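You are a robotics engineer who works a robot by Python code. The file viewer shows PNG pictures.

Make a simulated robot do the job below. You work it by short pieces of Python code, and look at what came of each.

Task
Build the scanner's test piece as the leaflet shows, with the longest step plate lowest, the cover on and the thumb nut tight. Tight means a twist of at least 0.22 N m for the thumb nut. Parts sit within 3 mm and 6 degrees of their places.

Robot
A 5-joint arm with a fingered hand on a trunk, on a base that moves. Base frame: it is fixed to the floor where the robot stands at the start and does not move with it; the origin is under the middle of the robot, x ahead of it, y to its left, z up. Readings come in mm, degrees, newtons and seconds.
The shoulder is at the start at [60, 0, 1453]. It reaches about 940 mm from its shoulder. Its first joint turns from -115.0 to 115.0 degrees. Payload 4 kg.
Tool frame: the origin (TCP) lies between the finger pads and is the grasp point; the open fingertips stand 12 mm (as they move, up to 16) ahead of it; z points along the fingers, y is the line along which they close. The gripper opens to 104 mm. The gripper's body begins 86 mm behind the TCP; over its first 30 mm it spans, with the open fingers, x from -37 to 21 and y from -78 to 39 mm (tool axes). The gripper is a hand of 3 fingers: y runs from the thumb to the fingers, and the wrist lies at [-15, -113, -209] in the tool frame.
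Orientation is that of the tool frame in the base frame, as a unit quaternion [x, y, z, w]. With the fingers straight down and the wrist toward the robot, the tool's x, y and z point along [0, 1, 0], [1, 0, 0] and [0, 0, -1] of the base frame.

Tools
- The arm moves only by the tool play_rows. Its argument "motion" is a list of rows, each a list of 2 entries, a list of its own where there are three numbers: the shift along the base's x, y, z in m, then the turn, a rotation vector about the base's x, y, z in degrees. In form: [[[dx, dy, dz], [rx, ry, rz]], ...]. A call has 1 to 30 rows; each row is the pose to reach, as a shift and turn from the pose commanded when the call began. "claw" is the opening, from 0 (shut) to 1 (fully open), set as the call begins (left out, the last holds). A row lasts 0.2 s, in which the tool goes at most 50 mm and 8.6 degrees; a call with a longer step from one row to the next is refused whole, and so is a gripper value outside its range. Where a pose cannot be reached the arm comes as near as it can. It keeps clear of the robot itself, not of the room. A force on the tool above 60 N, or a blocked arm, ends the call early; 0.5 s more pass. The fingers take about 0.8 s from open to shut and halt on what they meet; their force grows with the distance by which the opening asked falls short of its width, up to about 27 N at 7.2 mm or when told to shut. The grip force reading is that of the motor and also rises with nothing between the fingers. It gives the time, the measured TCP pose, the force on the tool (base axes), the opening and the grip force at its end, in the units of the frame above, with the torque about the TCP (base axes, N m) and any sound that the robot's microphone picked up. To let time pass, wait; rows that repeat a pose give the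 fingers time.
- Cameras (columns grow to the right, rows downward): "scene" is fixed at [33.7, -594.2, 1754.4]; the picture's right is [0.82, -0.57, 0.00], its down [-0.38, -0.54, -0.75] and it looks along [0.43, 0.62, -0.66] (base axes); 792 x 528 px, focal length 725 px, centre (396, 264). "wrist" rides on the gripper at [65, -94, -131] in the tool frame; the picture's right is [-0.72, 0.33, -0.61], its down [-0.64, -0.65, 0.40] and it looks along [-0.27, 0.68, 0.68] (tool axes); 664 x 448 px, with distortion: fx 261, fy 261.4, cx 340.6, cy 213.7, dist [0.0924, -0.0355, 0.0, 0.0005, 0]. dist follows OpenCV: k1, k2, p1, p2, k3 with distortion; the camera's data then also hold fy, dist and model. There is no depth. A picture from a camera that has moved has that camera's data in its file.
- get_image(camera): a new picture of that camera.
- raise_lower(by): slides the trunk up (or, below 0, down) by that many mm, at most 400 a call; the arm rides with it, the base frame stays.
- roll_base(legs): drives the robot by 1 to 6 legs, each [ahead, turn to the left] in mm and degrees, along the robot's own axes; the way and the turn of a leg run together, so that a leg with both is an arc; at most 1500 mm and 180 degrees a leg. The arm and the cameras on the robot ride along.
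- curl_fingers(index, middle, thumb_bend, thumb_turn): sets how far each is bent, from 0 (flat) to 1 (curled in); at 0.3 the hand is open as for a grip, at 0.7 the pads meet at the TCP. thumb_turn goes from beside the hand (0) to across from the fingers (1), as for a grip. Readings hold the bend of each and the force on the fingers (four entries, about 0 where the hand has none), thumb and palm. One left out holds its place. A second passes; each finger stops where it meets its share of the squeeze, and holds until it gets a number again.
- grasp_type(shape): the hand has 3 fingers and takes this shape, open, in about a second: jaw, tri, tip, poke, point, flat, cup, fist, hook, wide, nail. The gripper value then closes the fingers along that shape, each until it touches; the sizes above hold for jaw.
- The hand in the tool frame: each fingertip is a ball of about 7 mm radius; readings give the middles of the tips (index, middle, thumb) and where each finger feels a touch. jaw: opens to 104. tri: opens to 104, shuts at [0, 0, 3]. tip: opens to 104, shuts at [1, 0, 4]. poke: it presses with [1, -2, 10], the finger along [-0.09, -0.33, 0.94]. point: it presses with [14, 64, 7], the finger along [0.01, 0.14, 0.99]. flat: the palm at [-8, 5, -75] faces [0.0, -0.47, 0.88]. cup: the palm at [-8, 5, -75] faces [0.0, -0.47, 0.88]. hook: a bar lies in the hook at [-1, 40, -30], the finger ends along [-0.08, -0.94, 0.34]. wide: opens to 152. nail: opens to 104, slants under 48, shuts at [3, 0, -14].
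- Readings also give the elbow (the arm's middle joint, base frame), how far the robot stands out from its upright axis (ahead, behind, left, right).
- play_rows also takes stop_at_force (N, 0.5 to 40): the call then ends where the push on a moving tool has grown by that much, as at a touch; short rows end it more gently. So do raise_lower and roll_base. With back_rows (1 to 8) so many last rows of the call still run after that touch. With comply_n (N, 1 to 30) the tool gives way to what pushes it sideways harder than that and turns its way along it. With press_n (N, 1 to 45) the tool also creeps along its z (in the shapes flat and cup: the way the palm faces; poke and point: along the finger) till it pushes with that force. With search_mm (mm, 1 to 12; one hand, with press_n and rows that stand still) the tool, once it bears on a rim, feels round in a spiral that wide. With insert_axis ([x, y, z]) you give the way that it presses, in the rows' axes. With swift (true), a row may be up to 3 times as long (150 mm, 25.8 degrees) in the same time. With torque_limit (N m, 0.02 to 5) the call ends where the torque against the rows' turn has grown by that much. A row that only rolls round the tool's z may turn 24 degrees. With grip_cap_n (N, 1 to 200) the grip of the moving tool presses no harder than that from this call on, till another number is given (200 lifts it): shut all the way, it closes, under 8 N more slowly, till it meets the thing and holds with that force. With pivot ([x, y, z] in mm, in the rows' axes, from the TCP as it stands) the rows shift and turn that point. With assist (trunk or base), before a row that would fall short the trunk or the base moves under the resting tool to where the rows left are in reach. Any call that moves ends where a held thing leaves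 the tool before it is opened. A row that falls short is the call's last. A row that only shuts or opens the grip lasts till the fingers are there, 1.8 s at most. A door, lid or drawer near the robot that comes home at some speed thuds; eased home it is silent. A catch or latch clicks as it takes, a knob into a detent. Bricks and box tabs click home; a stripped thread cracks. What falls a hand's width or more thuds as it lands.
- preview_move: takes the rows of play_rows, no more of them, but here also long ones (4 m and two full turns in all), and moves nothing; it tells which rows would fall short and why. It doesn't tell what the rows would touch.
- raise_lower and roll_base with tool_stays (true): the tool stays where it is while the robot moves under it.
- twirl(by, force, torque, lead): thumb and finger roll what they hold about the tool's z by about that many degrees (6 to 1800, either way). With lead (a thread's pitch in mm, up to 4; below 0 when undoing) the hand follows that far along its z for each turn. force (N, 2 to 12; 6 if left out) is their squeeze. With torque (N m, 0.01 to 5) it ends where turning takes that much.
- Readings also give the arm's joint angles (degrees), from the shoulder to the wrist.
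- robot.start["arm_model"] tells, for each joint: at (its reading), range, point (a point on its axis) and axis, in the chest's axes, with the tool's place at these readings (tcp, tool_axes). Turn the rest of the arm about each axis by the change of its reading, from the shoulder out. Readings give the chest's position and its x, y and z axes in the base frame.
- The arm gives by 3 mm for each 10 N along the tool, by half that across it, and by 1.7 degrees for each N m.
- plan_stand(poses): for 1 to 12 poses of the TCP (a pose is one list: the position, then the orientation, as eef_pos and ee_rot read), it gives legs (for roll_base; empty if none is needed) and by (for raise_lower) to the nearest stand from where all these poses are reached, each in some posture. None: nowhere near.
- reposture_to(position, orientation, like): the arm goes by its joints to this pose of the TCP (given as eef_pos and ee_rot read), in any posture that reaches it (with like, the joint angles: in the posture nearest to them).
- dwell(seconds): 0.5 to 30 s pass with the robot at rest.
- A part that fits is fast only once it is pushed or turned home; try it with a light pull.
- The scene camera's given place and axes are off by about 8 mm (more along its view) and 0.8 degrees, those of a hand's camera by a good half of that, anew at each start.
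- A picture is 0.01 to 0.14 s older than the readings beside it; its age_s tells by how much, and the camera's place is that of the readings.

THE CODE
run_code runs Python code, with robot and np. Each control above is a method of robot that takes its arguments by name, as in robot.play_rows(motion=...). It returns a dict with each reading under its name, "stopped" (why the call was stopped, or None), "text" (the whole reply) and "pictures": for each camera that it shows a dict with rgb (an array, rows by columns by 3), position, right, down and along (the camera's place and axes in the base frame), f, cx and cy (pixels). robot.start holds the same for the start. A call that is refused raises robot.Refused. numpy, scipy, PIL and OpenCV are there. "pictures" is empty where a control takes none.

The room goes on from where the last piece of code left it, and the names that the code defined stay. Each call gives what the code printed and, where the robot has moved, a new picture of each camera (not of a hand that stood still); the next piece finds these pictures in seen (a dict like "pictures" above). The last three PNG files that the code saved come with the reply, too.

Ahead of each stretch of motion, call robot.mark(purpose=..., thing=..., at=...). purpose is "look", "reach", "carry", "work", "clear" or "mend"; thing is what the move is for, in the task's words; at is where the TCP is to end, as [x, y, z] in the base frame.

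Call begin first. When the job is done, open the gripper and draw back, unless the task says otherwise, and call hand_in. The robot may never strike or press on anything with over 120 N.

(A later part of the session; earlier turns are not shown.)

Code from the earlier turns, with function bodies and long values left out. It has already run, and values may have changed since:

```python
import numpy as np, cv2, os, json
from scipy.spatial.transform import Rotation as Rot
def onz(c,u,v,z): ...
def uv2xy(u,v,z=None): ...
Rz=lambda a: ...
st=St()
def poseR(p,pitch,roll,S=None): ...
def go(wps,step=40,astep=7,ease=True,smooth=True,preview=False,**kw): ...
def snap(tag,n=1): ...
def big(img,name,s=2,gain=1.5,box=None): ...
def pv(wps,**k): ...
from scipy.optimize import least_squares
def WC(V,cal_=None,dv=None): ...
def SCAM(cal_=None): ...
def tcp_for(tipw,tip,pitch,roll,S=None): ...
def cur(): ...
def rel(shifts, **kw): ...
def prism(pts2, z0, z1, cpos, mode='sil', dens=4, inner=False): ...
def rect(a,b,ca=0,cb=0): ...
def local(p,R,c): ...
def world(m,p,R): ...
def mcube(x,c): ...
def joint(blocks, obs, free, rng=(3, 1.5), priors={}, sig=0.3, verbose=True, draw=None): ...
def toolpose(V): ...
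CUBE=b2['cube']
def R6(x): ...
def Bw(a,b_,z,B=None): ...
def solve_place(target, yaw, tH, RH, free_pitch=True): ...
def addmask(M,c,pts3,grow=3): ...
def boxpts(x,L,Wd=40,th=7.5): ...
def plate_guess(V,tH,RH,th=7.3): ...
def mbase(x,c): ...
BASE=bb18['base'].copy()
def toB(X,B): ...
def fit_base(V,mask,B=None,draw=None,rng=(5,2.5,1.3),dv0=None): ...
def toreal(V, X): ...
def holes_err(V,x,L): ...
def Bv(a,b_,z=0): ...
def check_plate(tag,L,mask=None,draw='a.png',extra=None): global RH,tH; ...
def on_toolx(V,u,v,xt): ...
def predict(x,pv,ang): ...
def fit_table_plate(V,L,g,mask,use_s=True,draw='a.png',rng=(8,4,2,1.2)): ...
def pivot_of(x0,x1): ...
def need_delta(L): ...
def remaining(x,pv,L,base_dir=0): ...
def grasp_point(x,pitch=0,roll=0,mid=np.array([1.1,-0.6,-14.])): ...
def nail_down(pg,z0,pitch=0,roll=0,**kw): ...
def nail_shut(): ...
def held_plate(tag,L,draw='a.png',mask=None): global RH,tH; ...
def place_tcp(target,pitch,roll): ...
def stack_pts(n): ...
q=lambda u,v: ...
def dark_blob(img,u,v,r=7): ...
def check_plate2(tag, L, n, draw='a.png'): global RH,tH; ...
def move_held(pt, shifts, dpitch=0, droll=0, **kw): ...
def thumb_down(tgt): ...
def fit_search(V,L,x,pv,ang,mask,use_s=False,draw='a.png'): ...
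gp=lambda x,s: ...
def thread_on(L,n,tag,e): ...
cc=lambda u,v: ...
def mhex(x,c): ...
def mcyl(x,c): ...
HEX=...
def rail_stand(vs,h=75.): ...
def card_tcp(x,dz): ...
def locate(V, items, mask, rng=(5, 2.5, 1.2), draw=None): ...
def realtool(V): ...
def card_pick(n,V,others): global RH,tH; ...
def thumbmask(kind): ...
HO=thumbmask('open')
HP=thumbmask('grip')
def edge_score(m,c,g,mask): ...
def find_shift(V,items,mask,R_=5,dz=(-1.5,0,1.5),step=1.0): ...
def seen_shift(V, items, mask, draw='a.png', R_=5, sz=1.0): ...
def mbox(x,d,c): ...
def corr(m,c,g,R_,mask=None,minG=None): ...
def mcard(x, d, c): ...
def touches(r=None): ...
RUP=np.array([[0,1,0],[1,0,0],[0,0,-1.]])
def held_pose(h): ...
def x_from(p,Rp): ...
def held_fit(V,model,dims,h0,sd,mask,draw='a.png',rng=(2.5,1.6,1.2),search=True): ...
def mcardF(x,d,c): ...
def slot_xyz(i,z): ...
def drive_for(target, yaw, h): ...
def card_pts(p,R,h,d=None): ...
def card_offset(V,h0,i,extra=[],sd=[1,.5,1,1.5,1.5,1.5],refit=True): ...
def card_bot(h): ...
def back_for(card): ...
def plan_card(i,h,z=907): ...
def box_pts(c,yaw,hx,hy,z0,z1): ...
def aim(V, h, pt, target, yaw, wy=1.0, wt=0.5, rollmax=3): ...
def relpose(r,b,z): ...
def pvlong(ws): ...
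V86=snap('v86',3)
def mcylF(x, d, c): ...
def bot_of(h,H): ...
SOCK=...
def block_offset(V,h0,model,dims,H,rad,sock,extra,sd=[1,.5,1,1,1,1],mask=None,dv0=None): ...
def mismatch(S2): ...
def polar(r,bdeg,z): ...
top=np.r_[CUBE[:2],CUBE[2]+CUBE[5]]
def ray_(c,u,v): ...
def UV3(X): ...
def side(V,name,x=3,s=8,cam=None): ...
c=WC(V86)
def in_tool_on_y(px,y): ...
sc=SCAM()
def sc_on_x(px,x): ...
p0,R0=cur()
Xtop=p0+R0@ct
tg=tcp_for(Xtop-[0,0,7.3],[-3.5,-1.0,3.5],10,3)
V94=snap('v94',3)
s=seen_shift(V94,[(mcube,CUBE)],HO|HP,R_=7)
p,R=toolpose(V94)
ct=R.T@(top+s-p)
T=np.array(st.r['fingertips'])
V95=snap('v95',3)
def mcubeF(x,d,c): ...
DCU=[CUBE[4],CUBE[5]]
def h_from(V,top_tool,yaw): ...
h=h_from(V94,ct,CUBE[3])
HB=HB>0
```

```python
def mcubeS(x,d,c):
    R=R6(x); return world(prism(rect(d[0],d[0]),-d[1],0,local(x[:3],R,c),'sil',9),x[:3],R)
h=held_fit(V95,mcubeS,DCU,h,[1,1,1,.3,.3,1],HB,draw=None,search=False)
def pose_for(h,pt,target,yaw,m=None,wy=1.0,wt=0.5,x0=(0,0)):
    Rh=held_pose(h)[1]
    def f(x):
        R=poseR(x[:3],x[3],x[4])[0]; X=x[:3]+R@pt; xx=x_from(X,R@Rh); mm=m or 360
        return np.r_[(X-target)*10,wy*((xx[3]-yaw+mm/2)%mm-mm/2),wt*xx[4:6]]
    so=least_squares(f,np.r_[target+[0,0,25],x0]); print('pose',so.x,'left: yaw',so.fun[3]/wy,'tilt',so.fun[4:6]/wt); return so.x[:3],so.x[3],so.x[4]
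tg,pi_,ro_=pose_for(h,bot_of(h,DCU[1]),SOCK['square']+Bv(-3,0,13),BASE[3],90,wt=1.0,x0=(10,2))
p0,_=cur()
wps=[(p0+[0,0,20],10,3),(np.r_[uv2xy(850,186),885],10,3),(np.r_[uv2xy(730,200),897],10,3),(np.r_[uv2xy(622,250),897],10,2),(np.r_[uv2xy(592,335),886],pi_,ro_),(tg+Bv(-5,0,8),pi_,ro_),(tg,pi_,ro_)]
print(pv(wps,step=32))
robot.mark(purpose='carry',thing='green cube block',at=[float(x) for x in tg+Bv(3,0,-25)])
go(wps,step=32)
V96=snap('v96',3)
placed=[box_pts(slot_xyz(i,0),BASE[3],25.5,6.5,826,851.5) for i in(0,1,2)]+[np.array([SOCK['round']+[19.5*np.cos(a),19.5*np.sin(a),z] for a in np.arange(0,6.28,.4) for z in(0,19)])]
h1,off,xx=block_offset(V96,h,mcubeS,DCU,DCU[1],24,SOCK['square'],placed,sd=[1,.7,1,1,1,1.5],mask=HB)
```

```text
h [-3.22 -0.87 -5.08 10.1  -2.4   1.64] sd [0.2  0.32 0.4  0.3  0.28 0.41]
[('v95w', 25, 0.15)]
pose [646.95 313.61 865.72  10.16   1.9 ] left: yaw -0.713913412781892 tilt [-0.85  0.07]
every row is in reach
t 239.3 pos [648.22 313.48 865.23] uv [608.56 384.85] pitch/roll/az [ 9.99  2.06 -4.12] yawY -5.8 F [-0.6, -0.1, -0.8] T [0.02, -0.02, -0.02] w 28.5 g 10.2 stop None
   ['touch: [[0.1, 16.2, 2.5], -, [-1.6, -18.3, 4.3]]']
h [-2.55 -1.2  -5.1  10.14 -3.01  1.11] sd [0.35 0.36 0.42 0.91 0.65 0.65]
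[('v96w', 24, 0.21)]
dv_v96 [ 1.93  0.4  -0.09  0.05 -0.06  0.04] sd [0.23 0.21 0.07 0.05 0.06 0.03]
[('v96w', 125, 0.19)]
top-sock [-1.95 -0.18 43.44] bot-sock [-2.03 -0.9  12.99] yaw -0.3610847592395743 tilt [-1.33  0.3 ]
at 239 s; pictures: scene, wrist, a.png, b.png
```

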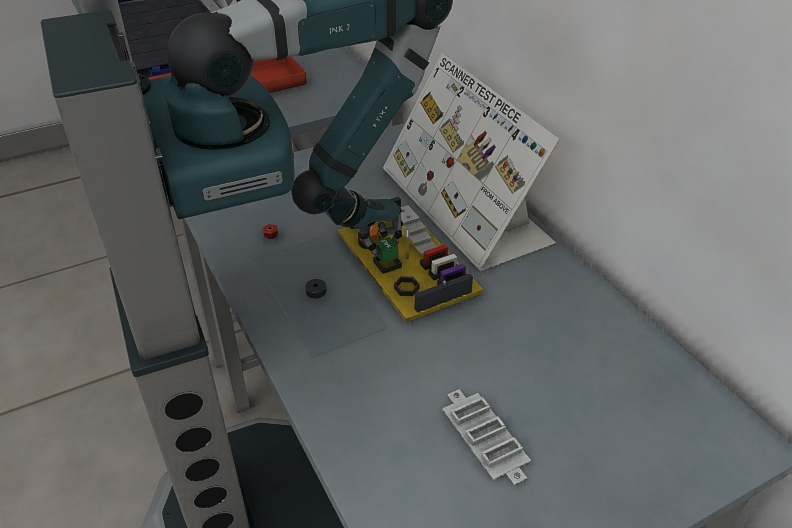

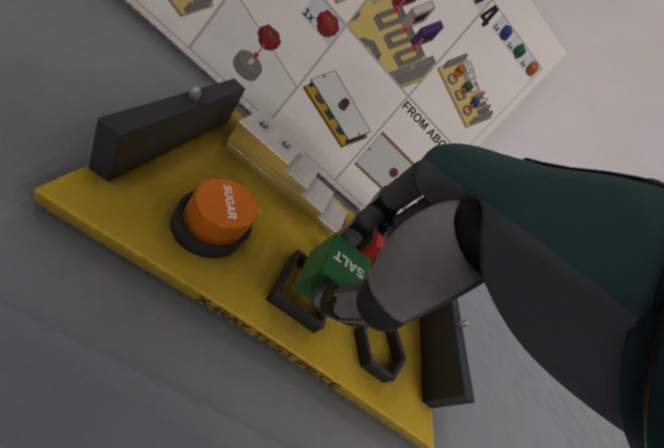

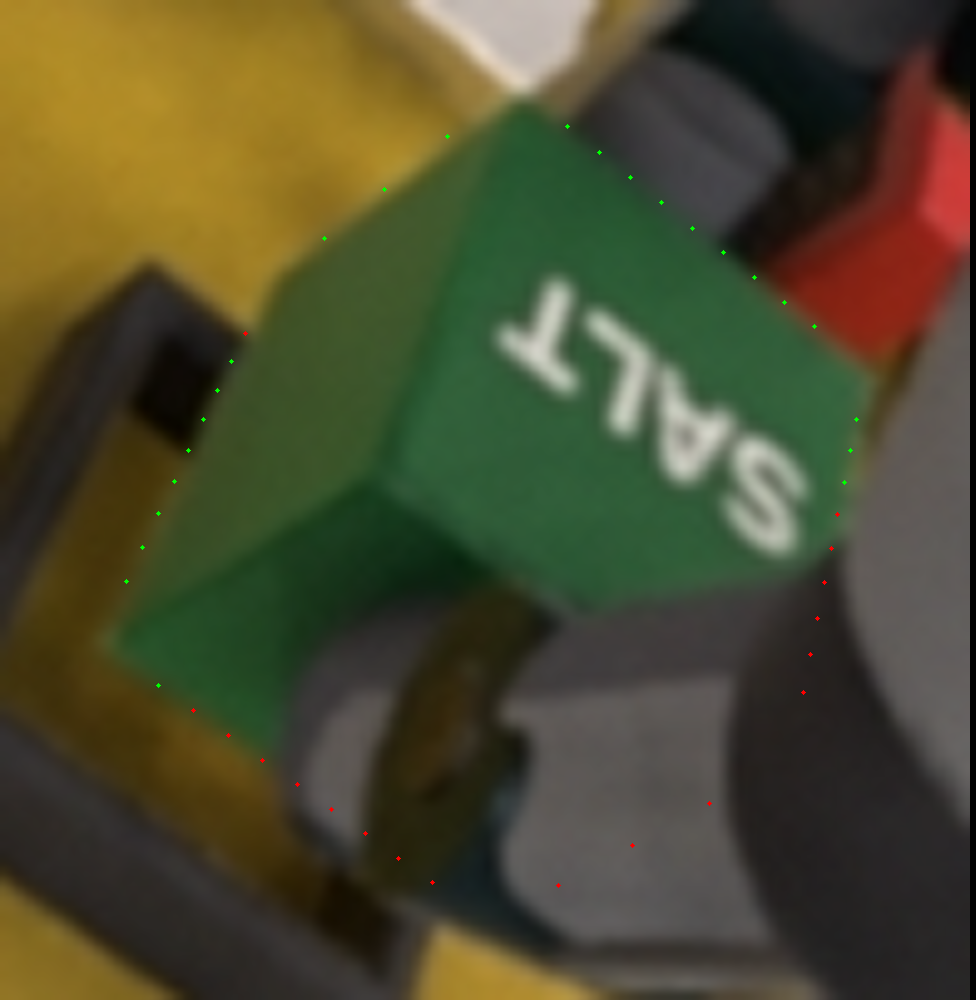

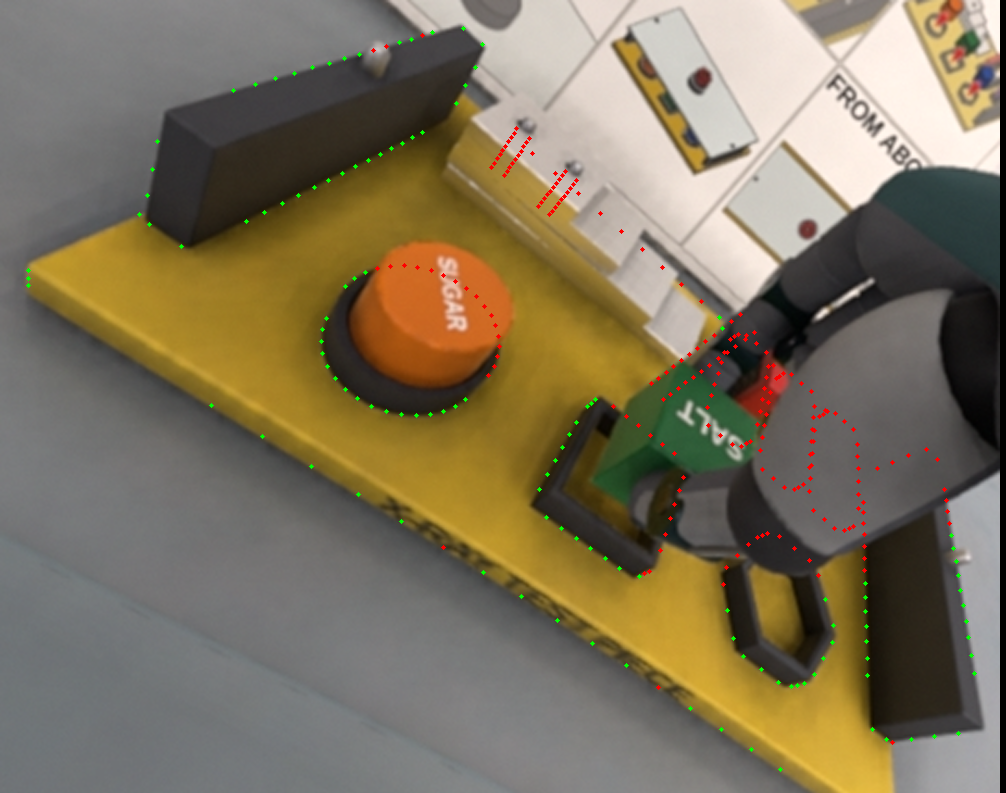

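```python
h=h1.copy()
d=Bv(2.0,0.5,0)
move_held(bot_of(h,DCU[1]),[d*0.6+[0,0,-3],d+[0,0,-7],d+[0,0,-9.5]],droll=0.4)
V97=snap('v97',3)
h1,off,xx=block_offset(V97,h,mcubeS,DCU,DCU[1],24,SOCK['square'],placed,sd=[1,.7,1,1,1,1.5],mask=HB)
big(V97['s']['rgb'],'c.png',s=10,gain=1.8,box=(345,195,440,290))
```

```text
t 240.1 pos [650.11 314.62 855.93] uv [610.32 386.19] pitch/roll/az [10.08  2.24 -3.86] yawY -5.7 F [0.7, 0.2, -0.3] T [0.01, 0.0, -0.01] w 28.5 g 9.8 stop None
   ['touch: [[0.1, 16.1, 2.9], -, [-1.0, -17.7, 4.1]]']
h [-2.86 -1.54 -5.67 10.16 -2.64  0.07] sd [0.32 0.34 0.41 0.89 0.63 0.53]
[('v97w', 25, 0.25)]
dv_v97 [ 1.4   0.62  0.13  0.05 -0.04  0.05] sd [0.22 0.2  0.06 0.05 0.05 0.03]
[('v97w', 121, 0.18)]
top-sock [-0.68  1.08 34.62] bot-sock [-0.72  0.59  4.16] yaw 0.8395922803122122 tilt [-0.92  0.19]
at 240 s; pictures: scene, wrist, a.png, b.png, c.png
```

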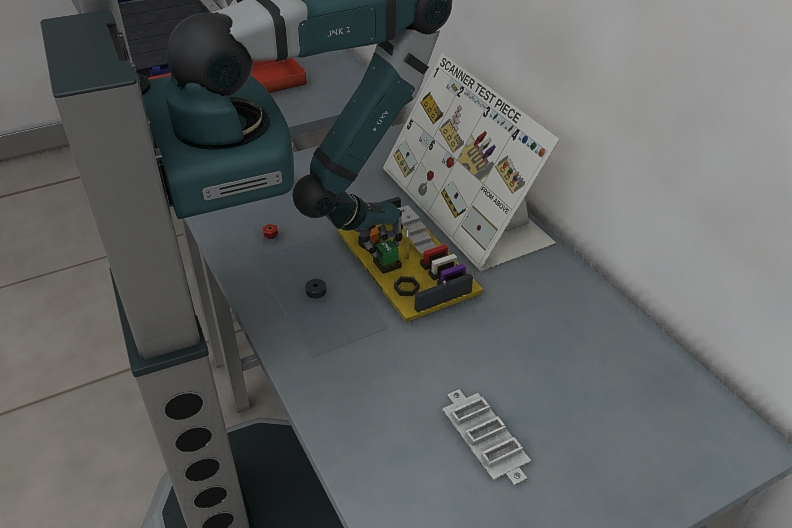

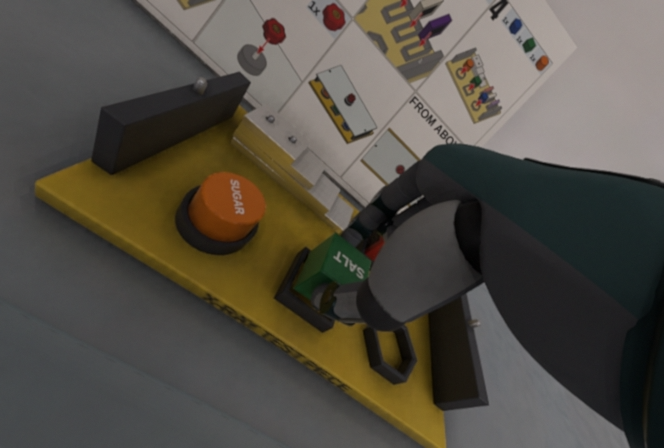

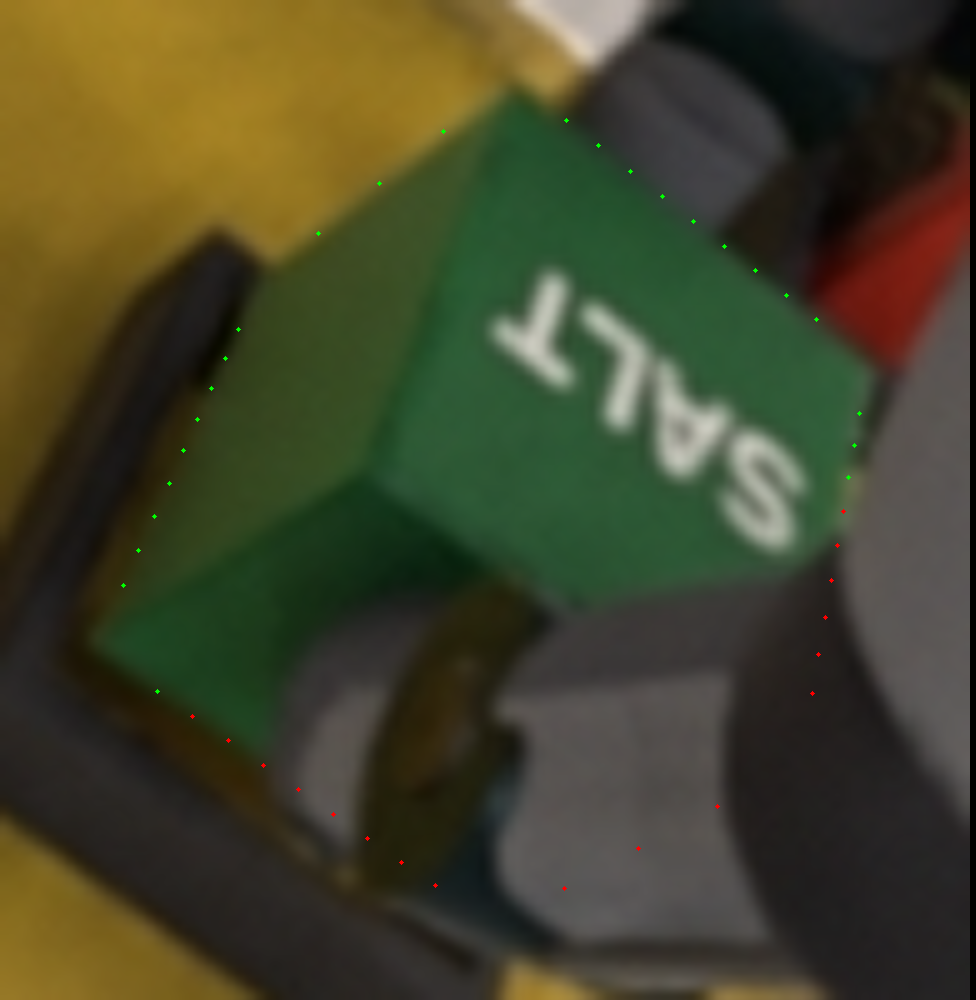

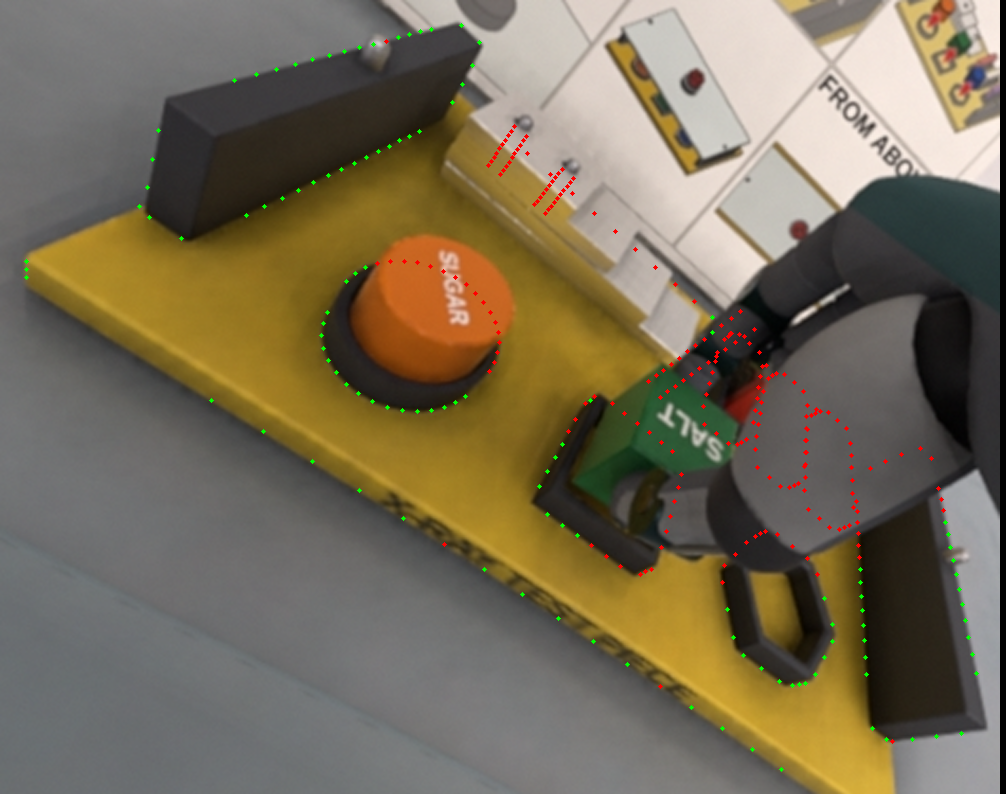

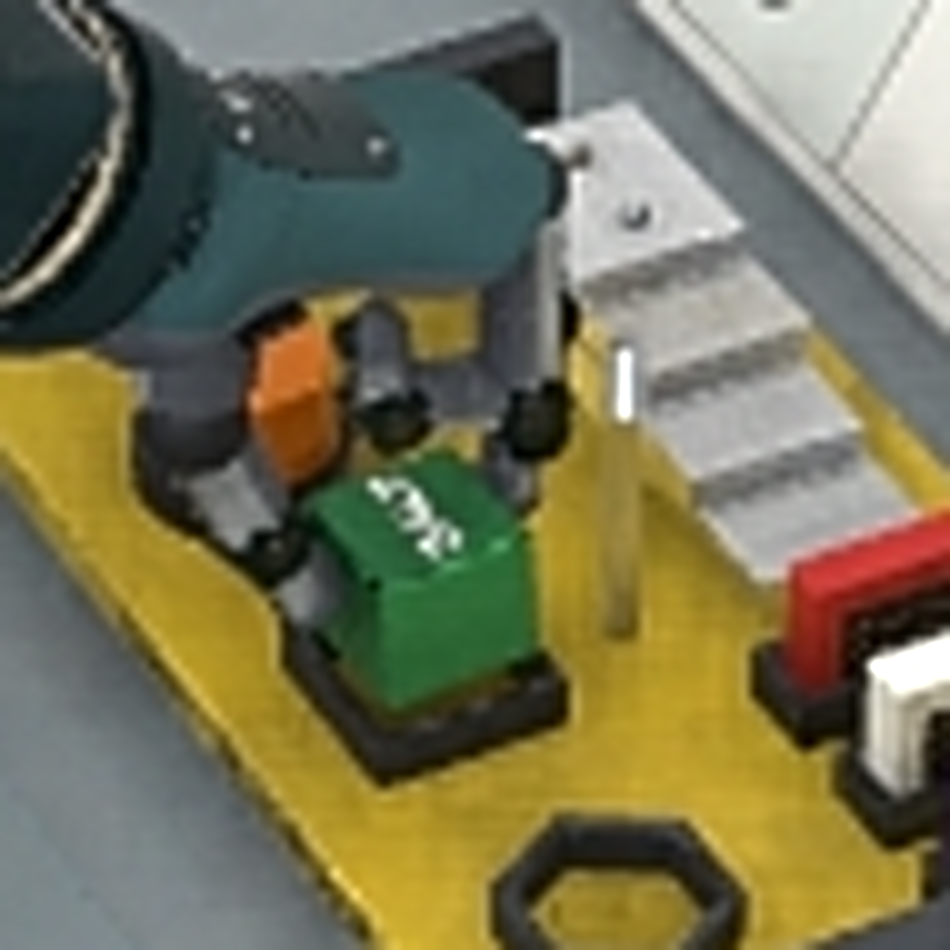

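```python
h=(h+h1)/2
d=Bv(0.4,-0.7,0)
r=move_held(bot_of(h,DCU[1]),[d+[0,0,-z] for z in(2,5,8,11,14,16,17.5,18.5)],stop_at_force=3.5)
V98=snap('v98',3)
h1,off,xx=block_offset(V98,h,mcubeS,DCU,DCU[1],24,SOCK['square'],placed,sd=[.5,.5,.5,.5,.5,1],mask=HB)
big(V98['s']['rgb'],'c.png',s=10,gain=1.8,box=(345,195,440,290))
```

```text
t 241.5 pos [649.71 313.64 852.77] uv [610.03 385.18] pitch/roll/az [10.06  2.42 -4.06] yawY -6.1 F [0.6, 0.2, -1.6] T [0.0, 0.01, 0.04] w 28.2 g 10.0 stop stopped in row 4: the force on the tool changed by as much as was asked; the commanded pose now lies on the row's line, as far along as the tool got
   ['touch: [[-0.9, 16.3, 3.6], -, [-0.3, -18.8, 3.6]]', "stopped in row 4: the force on the tool changed by as much as was asked; the commanded pose now lies on the row's line, as far along as the tool got"]
h [-2.65 -1.34 -5.53 10.04 -2.66  1.22] sd [0.25 0.28 0.32 0.48 0.4  0.59]
[('v98w', 20, 0.16)]
dv_v98 [ 0.87  1.83  0.81  0.01 -0.03  0.03] sd [0.22 0.19 0.06 0.05 0.05 0.03]
[('v98w', 119, 0.19)]
top-sock [-1.39 -0.3  30.4 ] bot-sock [-1.44 -0.71 -0.06] yaw -0.755202745587293 tilt [-0.77  0.18]
at 241 s; pictures: scene, wrist, a.png, b.png, c.png
```

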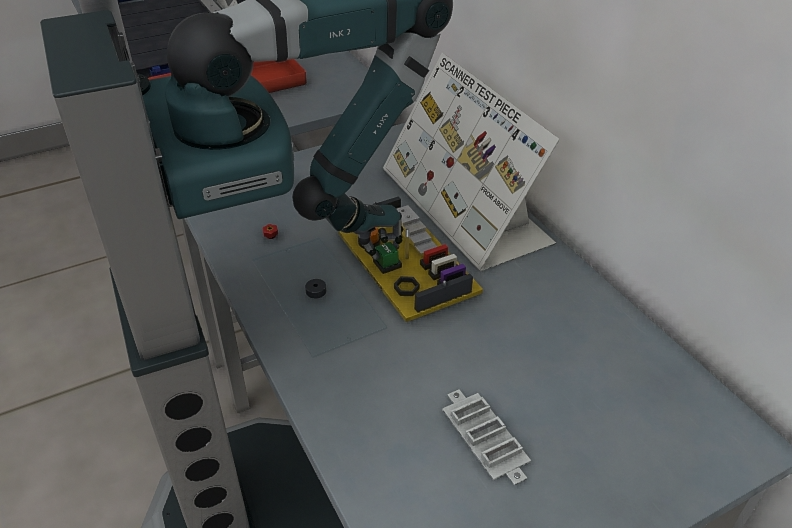

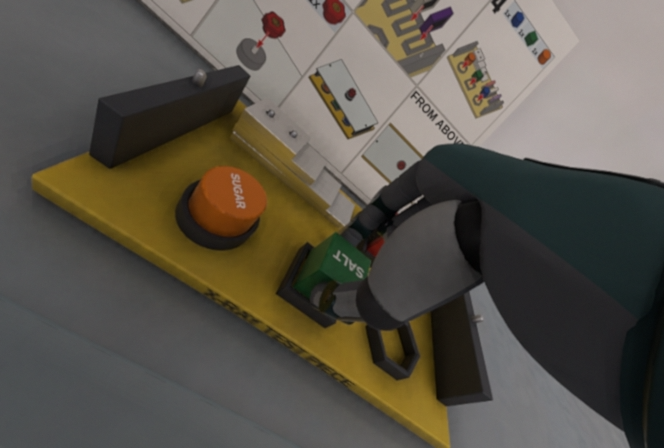

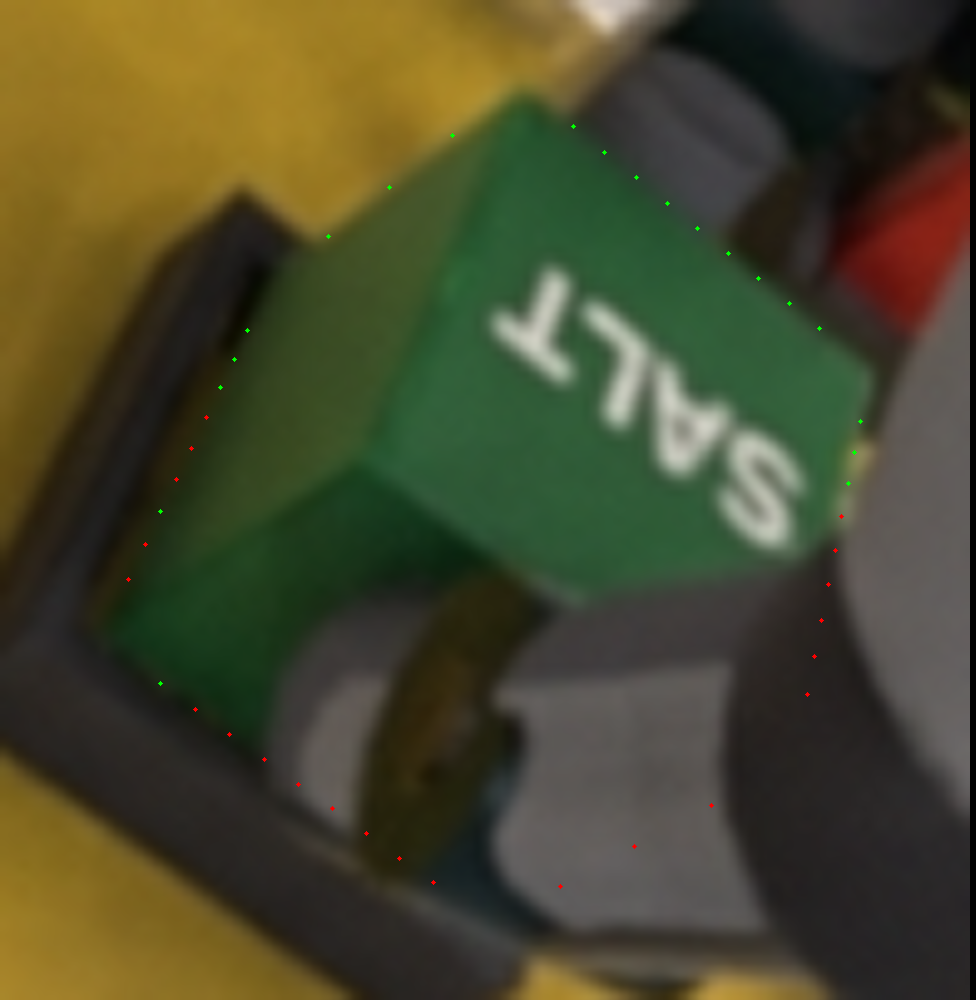

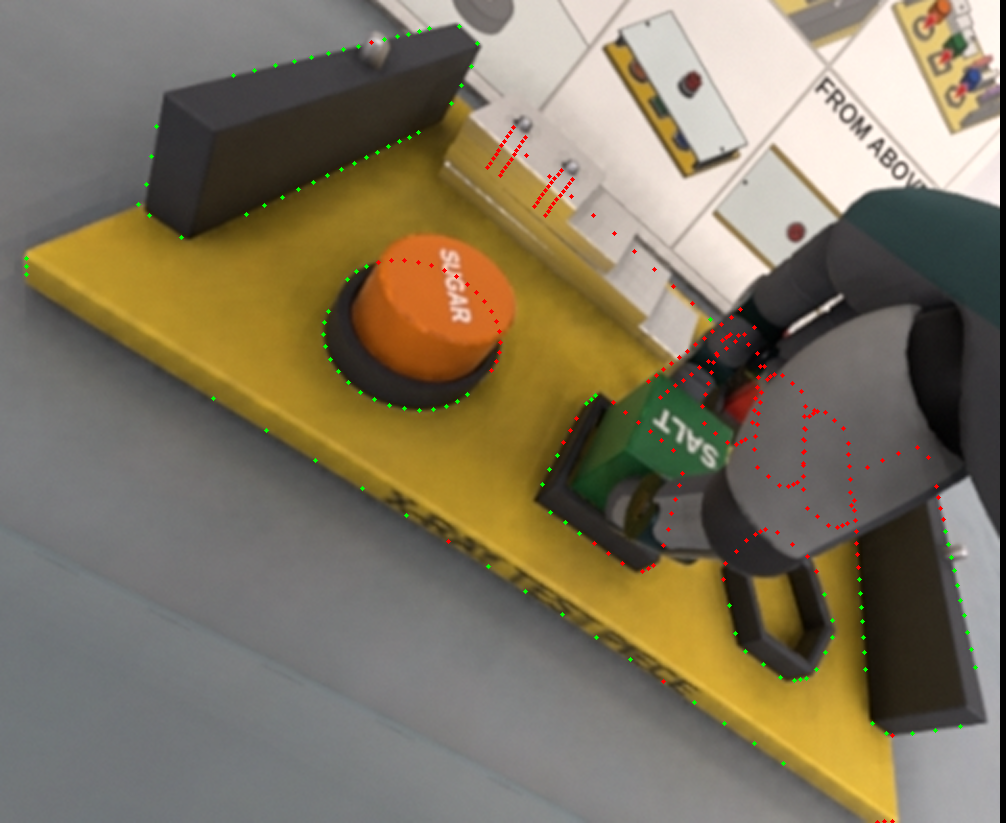

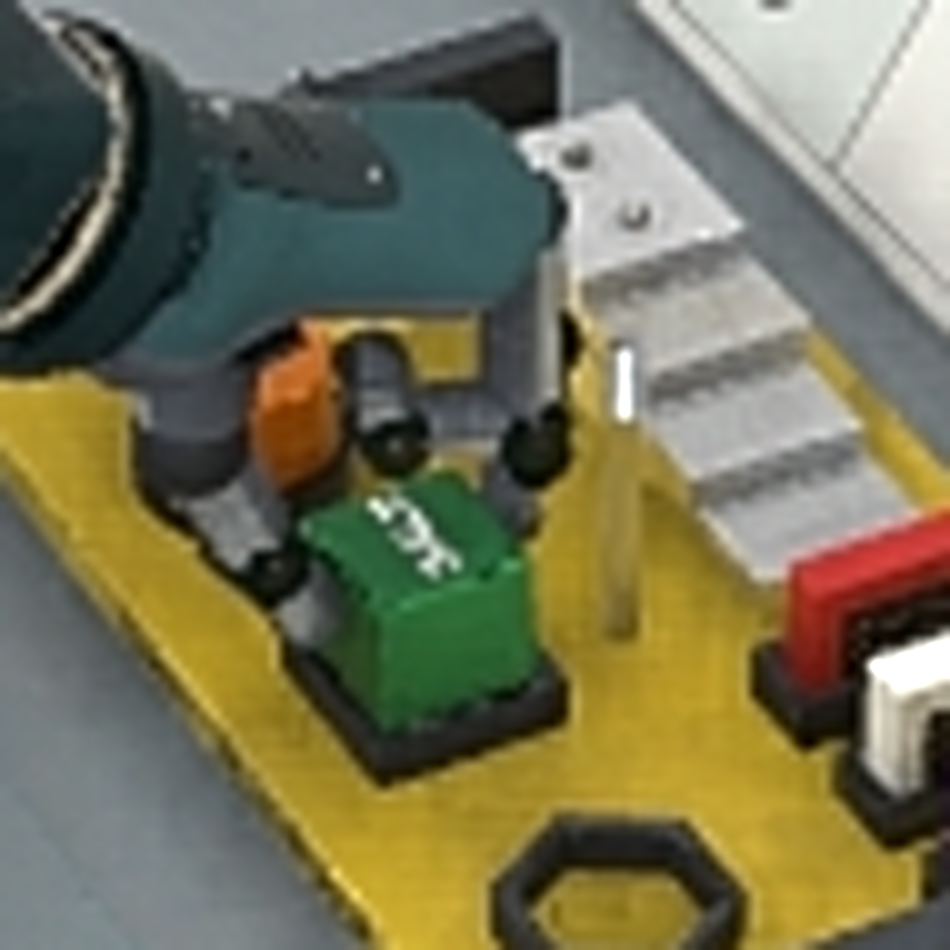

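```python
d=Bv(1.5,0.5,0)
r=move_held(bot_of(h,DCU[1]),[d+[0,0,0.3]]+[d+[0,0,-z] for z in(1.5,4,7,10,12,13.5,14.5)],stop_at_force=3.5)
V99=snap('v99',3)
h1,off,xx=block_offset(V99,h,mcubeS,DCU,DCU[1],24,SOCK['square'],placed,sd=[.5,.5,.5,.5,.5,1],mask=HB)
big(V99['s']['rgb'],'c.png',s=10,gain=1.8,box=(345,195,440,290))
```

```text
t 243.4 pos [651.04 313.59 841.84] uv [611.36 385.28] pitch/roll/az [10.02  2.33 -4.13] yawY -6.0 F [-0.9, 0.4, 1.0] T [0.01, 0.07, 0.01] w 27.6 g 10.3 stop stopped in row 7: the force on the tool changed by as much as was asked; the commanded pose now lies on the row's line, as far along as the tool got
   ['touch: [[0.4, 15.8, 3.3], -, [0.6, -18.6, 4.7]]', "stopped in row 7: the force on the tool changed by as much as was asked; the commanded pose now lies on the row's line, as far along as the tool got"]
h [-2.59 -1.45 -5.09 10.18 -2.65  1.24] sd [0.27 0.31 0.34 0.49 0.46 0.75]
[('v99w', 12, 0.1)]
dv_v99 [ 1.24  0.28  0.33 -0.02  0.01  0.11] sd [0.21 0.17 0.05 0.05 0.05 0.02]
[('v99w', 117, 0.18)]
top-sock [ 0.45  0.07 19.73] bot-sock [  0.31  -0.3  -10.73] yaw -0.7156310701393727 tilt [-0.68  0.34]
at 243 s; pictures: scene, wrist, a.png, b.png, c.png
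```

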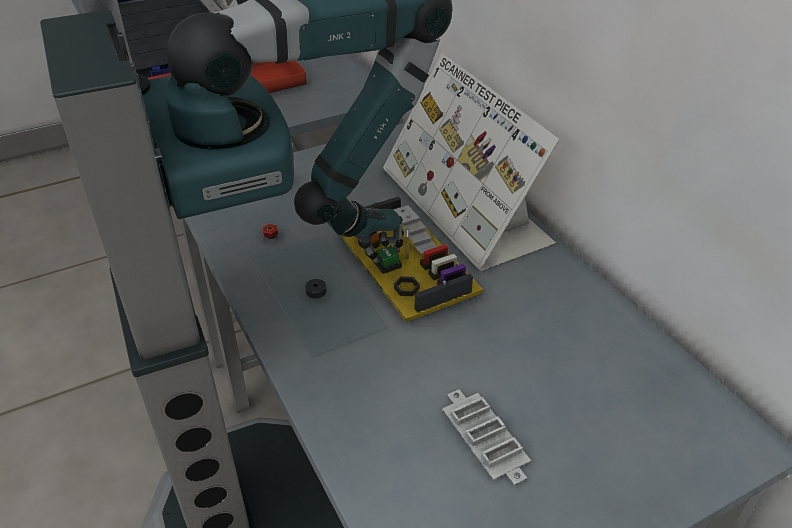

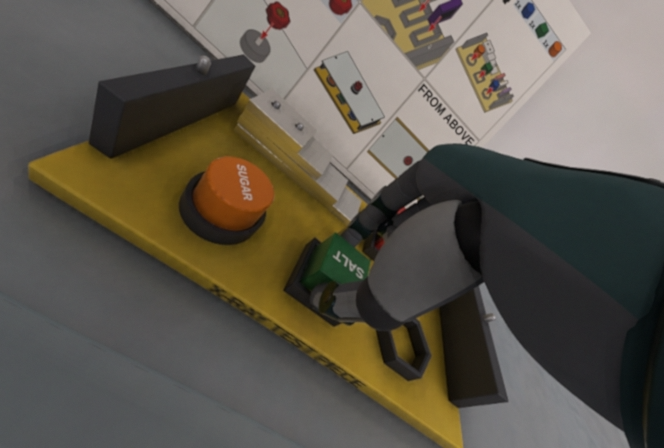

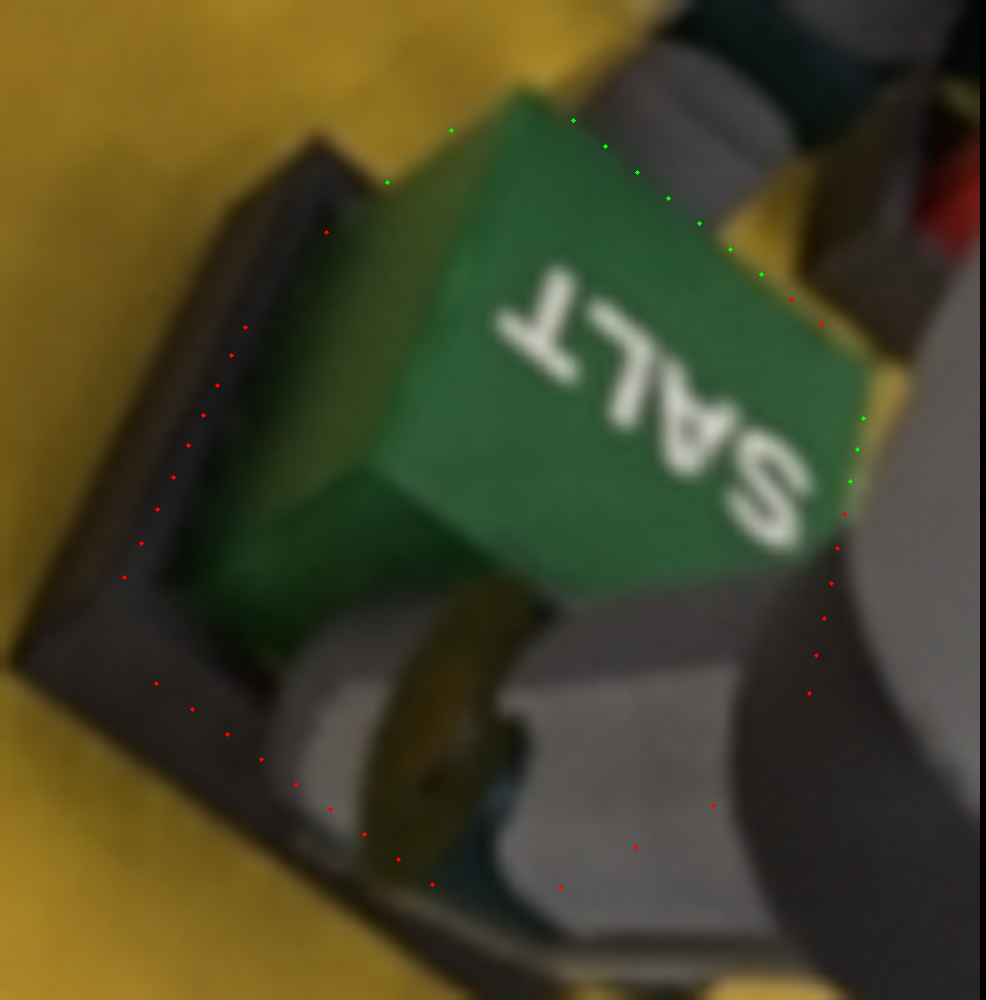

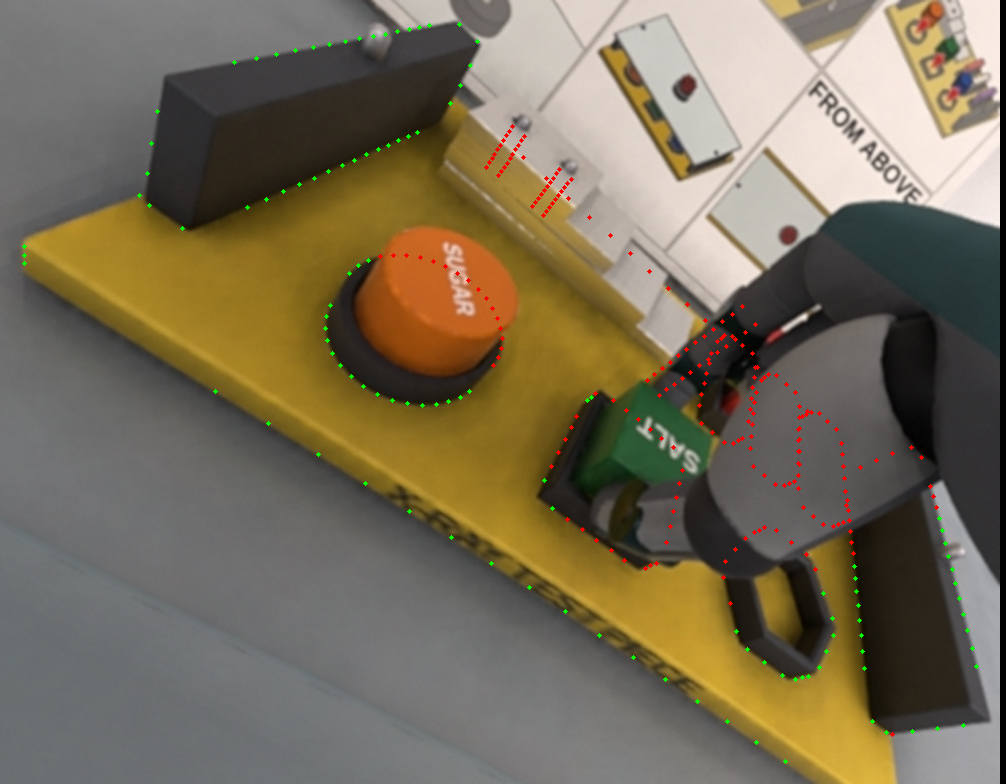

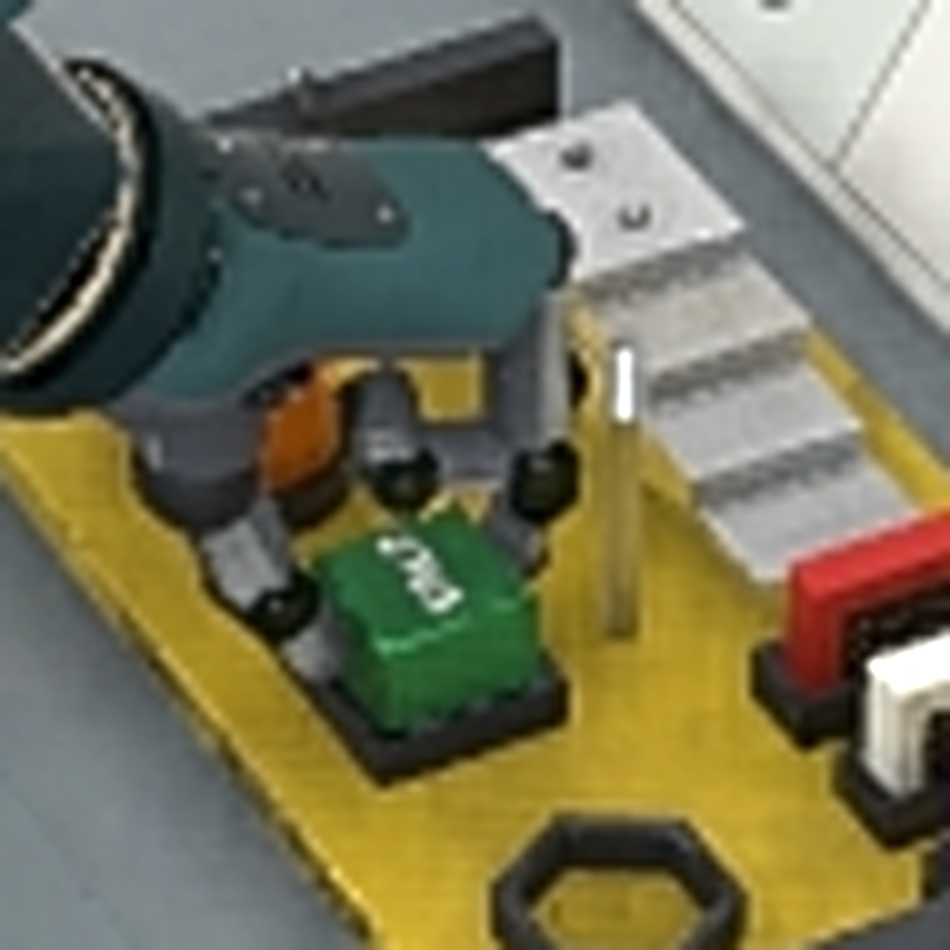

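```python
p0,_=cur()
hv=np.r_[HEX[:2],872]
def yawY(p,pi,ro):
    R=poseR(p,pi,ro)[0]; return np.degrees(np.arctan2(R[1,1],R[0,1]))
print([round(yawY(hv,0,ro),1) for ro in(-10,-12,-14,-16)],HEX[3])
ro_h=-14
def mk(p0): return [(p0+[0,0,20],10,2.3),(p0+Bv(-6,2,48),9,2),(np.r_[uv2xy(585,470),900],5,-3),(np.r_[uv2xy(560,640),895],1,-11),(hv,0,ro_h)]
print(pv(mk(p0),step=38))
robot.mark(purpose='clear',thing='green cube block',at=[float(x) for x in p0+[0,0,48]])
r=rel([[0,0,0]]*2,claw=0.39)
p0,_=cur()
robot.mark(purpose='reach',thing='blue hex block',at=[624,701,829])
go(mk(p0),step=38)
V100=snap('v100',3)
s=seen_shift(V100,[(mhex,HEX)],HO|HP,R_=7)
p,R=toolpose(V100); print(p,cur()[0]); top=np.r_[HEX[:2],HEX[2]+HEX[5]]; ct=R.T@(top+s-p); print('top in tool',ct)
big(V100['s']['rgb'],'c.png',s=8,gain=1.8,box=(330,190,490,325))
```

```text
[np.float64(62.7), np.float64(64.5), np.float64(66.2), np.float64(67.9)] 68.42172648932693
every row is in reach
t 244.8 pos [651.6  313.31 841.72] uv [611.95 385.06] pitch/roll/az [10.12  2.3  -4.26] yawY -6.1 F [-0.5, -0.2, -0.1] T [-0.05, 0.03, 0.0] w 39.3 g 0.1 stop None
t 248.8 pos [625.1  701.14 871.74] uv [541.71 767.4 ] pitch/roll/az [ -0.13 -14.18  54.97] yawY 66.3 F [-0.1, -1.4, -0.4] T [0.04, -0.01, -0.02] w 39.1 g 0.0 stop None
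s [ 2.66 -0.38 -1.06] sd [0.26 0.13 0.38]
[('v100w', 33, 0.15)]
[625.3  701.57 871.63] [625.1  701.14 871.74]
top in tool [ 4.43  0.78 41.16]
at 249 s; pictures: scene, wrist, a.png, c.png
```

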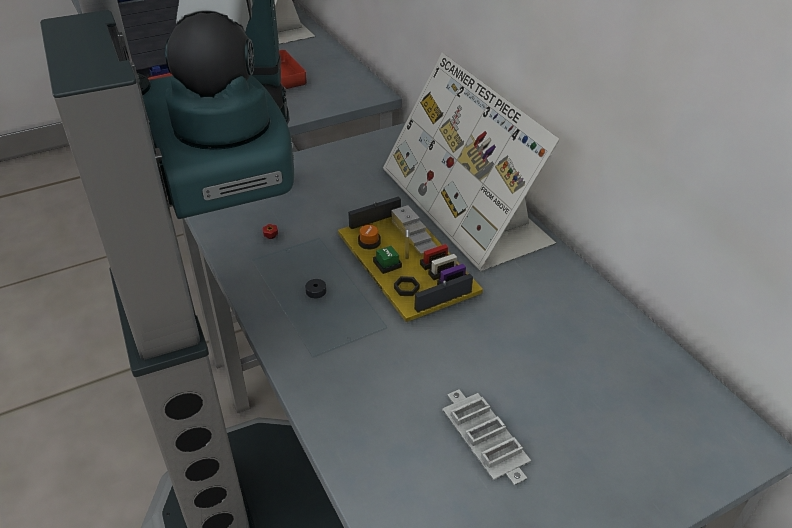

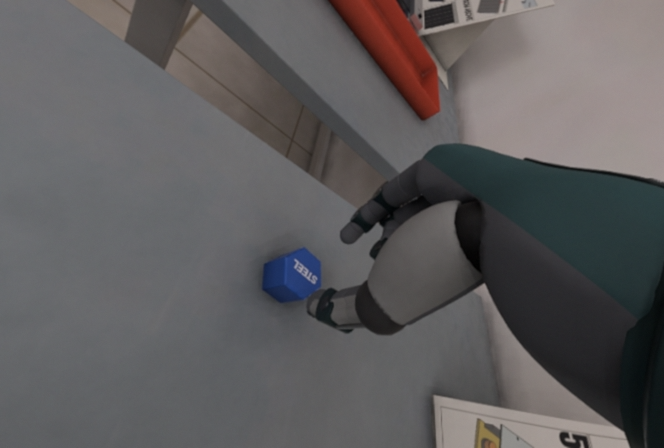

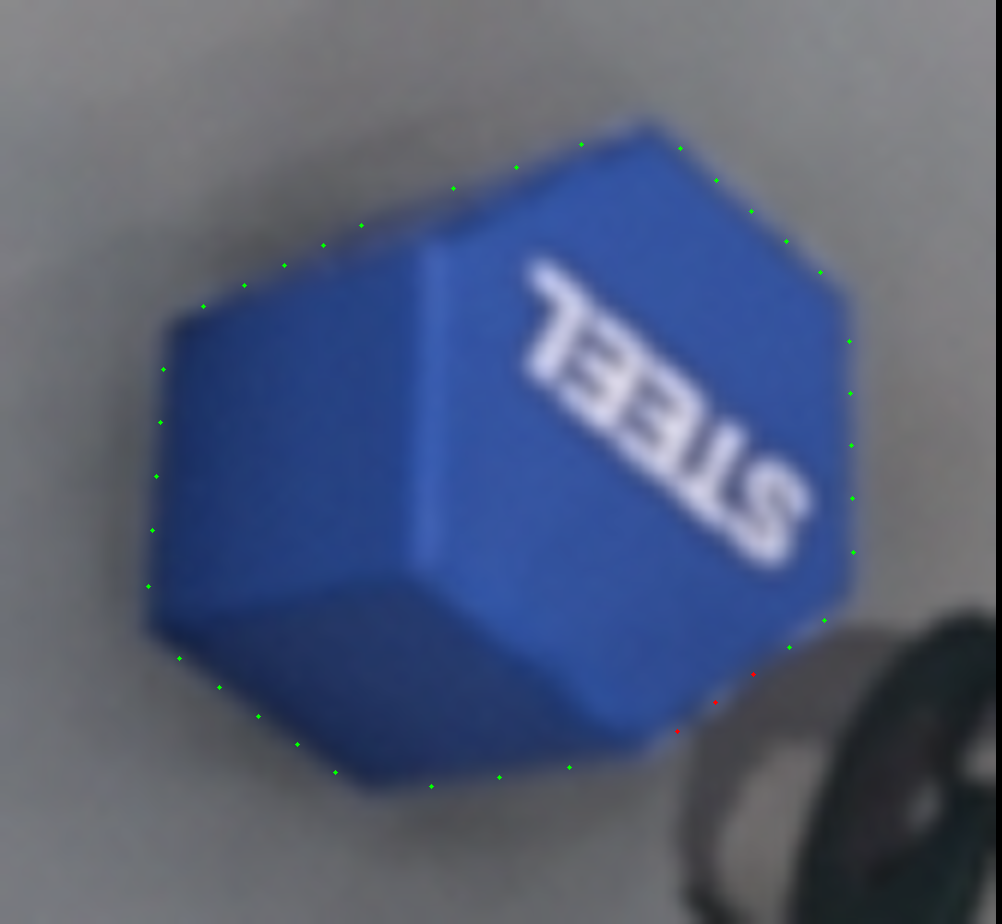

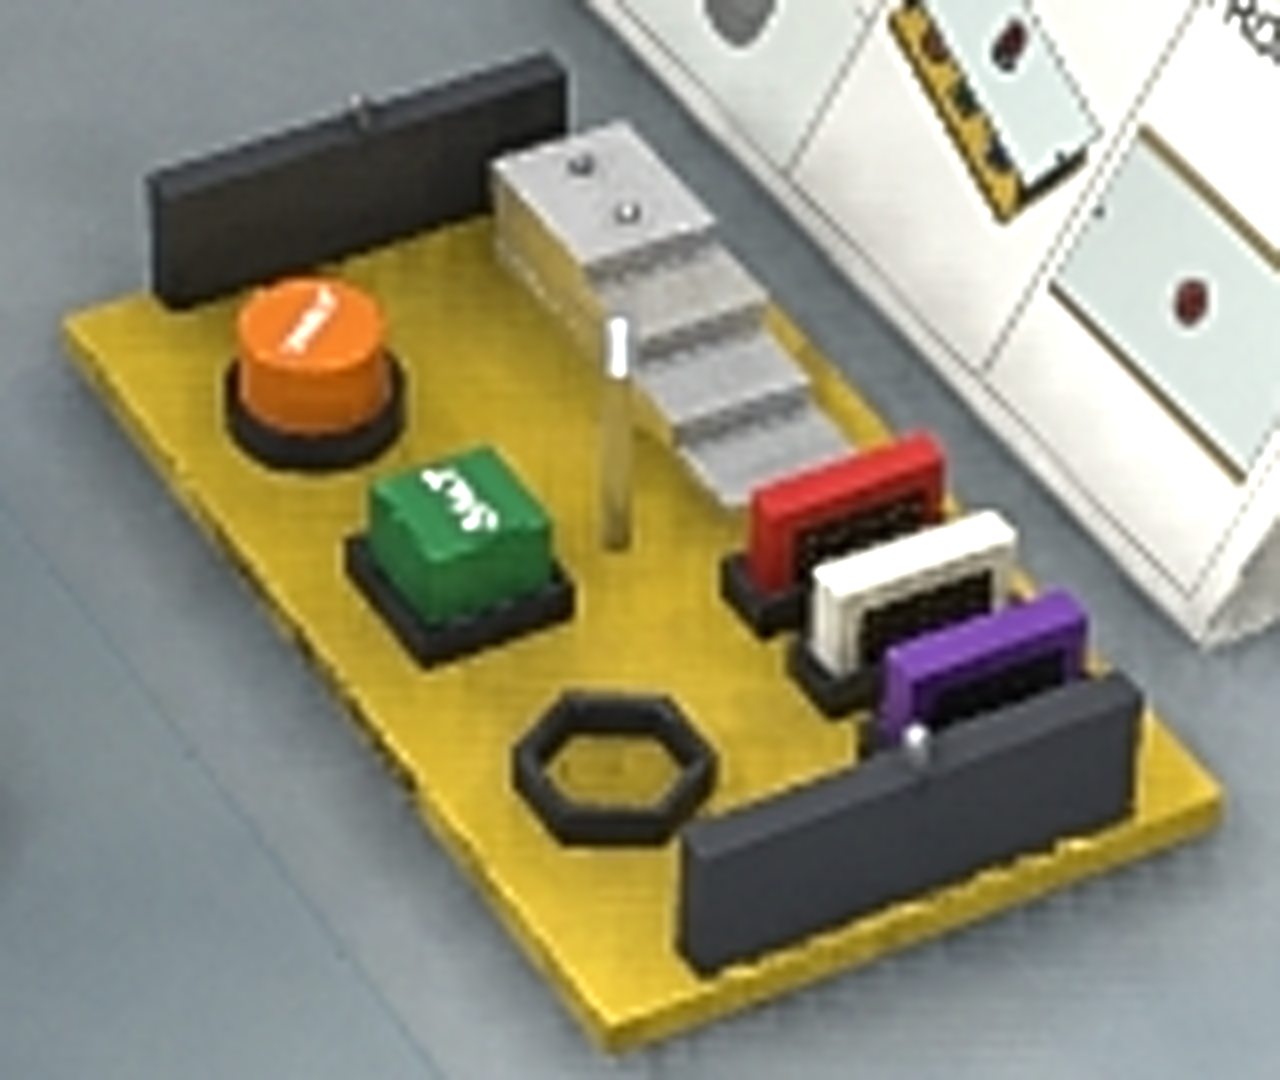

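```python
p0,R0=cur(); Xtop=p0+R0@ct
tg=tcp_for(Xtop-[0,0,6.3],[0,-0.6,3.5],0,ro_h); print(tg-p0)
go([(np.r_[tg[:2],(tg[2]+p0[2])/2],0,ro_h),(tg,0,ro_h)],step=20,claw=0.47)
V101=snap('v101',3)
b=joint({'x':HEX+np.r_[s,0,0,0]},[(mhex,'x',V101,'w',HO|HP)],[('x',[0,1,2,3])],rng=(4,2,1.2),priors={'x':(HEX+np.r_[s,0,0,0],[3,3,1,3,1,1])},draw=('a.png',[0]))['x']
p,R=toolpose(V101); top=np.r_[b[:2],b[2]+b[5]]; ct=R.T@(top-p); print('top in tool',ct,'pinch point',R.T@(top-[0,0,6.3]-p))
```

```text
[  1.36   0.2  -44.22]
t 250.6 pos [625.82 701.64 827.65] uv [542.37 767.98] pitch/roll/az [ -0.06 -14.03  54.94] yawY 66.1 F [-0.2, 0.2, 0.4] T [0.01, 0.03, 0.03] w 46.4 g 0.1 stop None
x [626.13 700.07 801.38  67.3   17.04  29.91] sd [0.27 0.15 0.31 0.67]
[('v101w', 27, 0.14)]
top in tool [-0.89 -1.31 -4.03] pinch point [ 0.03 -1.22  2.2 ]
at 251 s; pictures: scene, wrist, a.png
```

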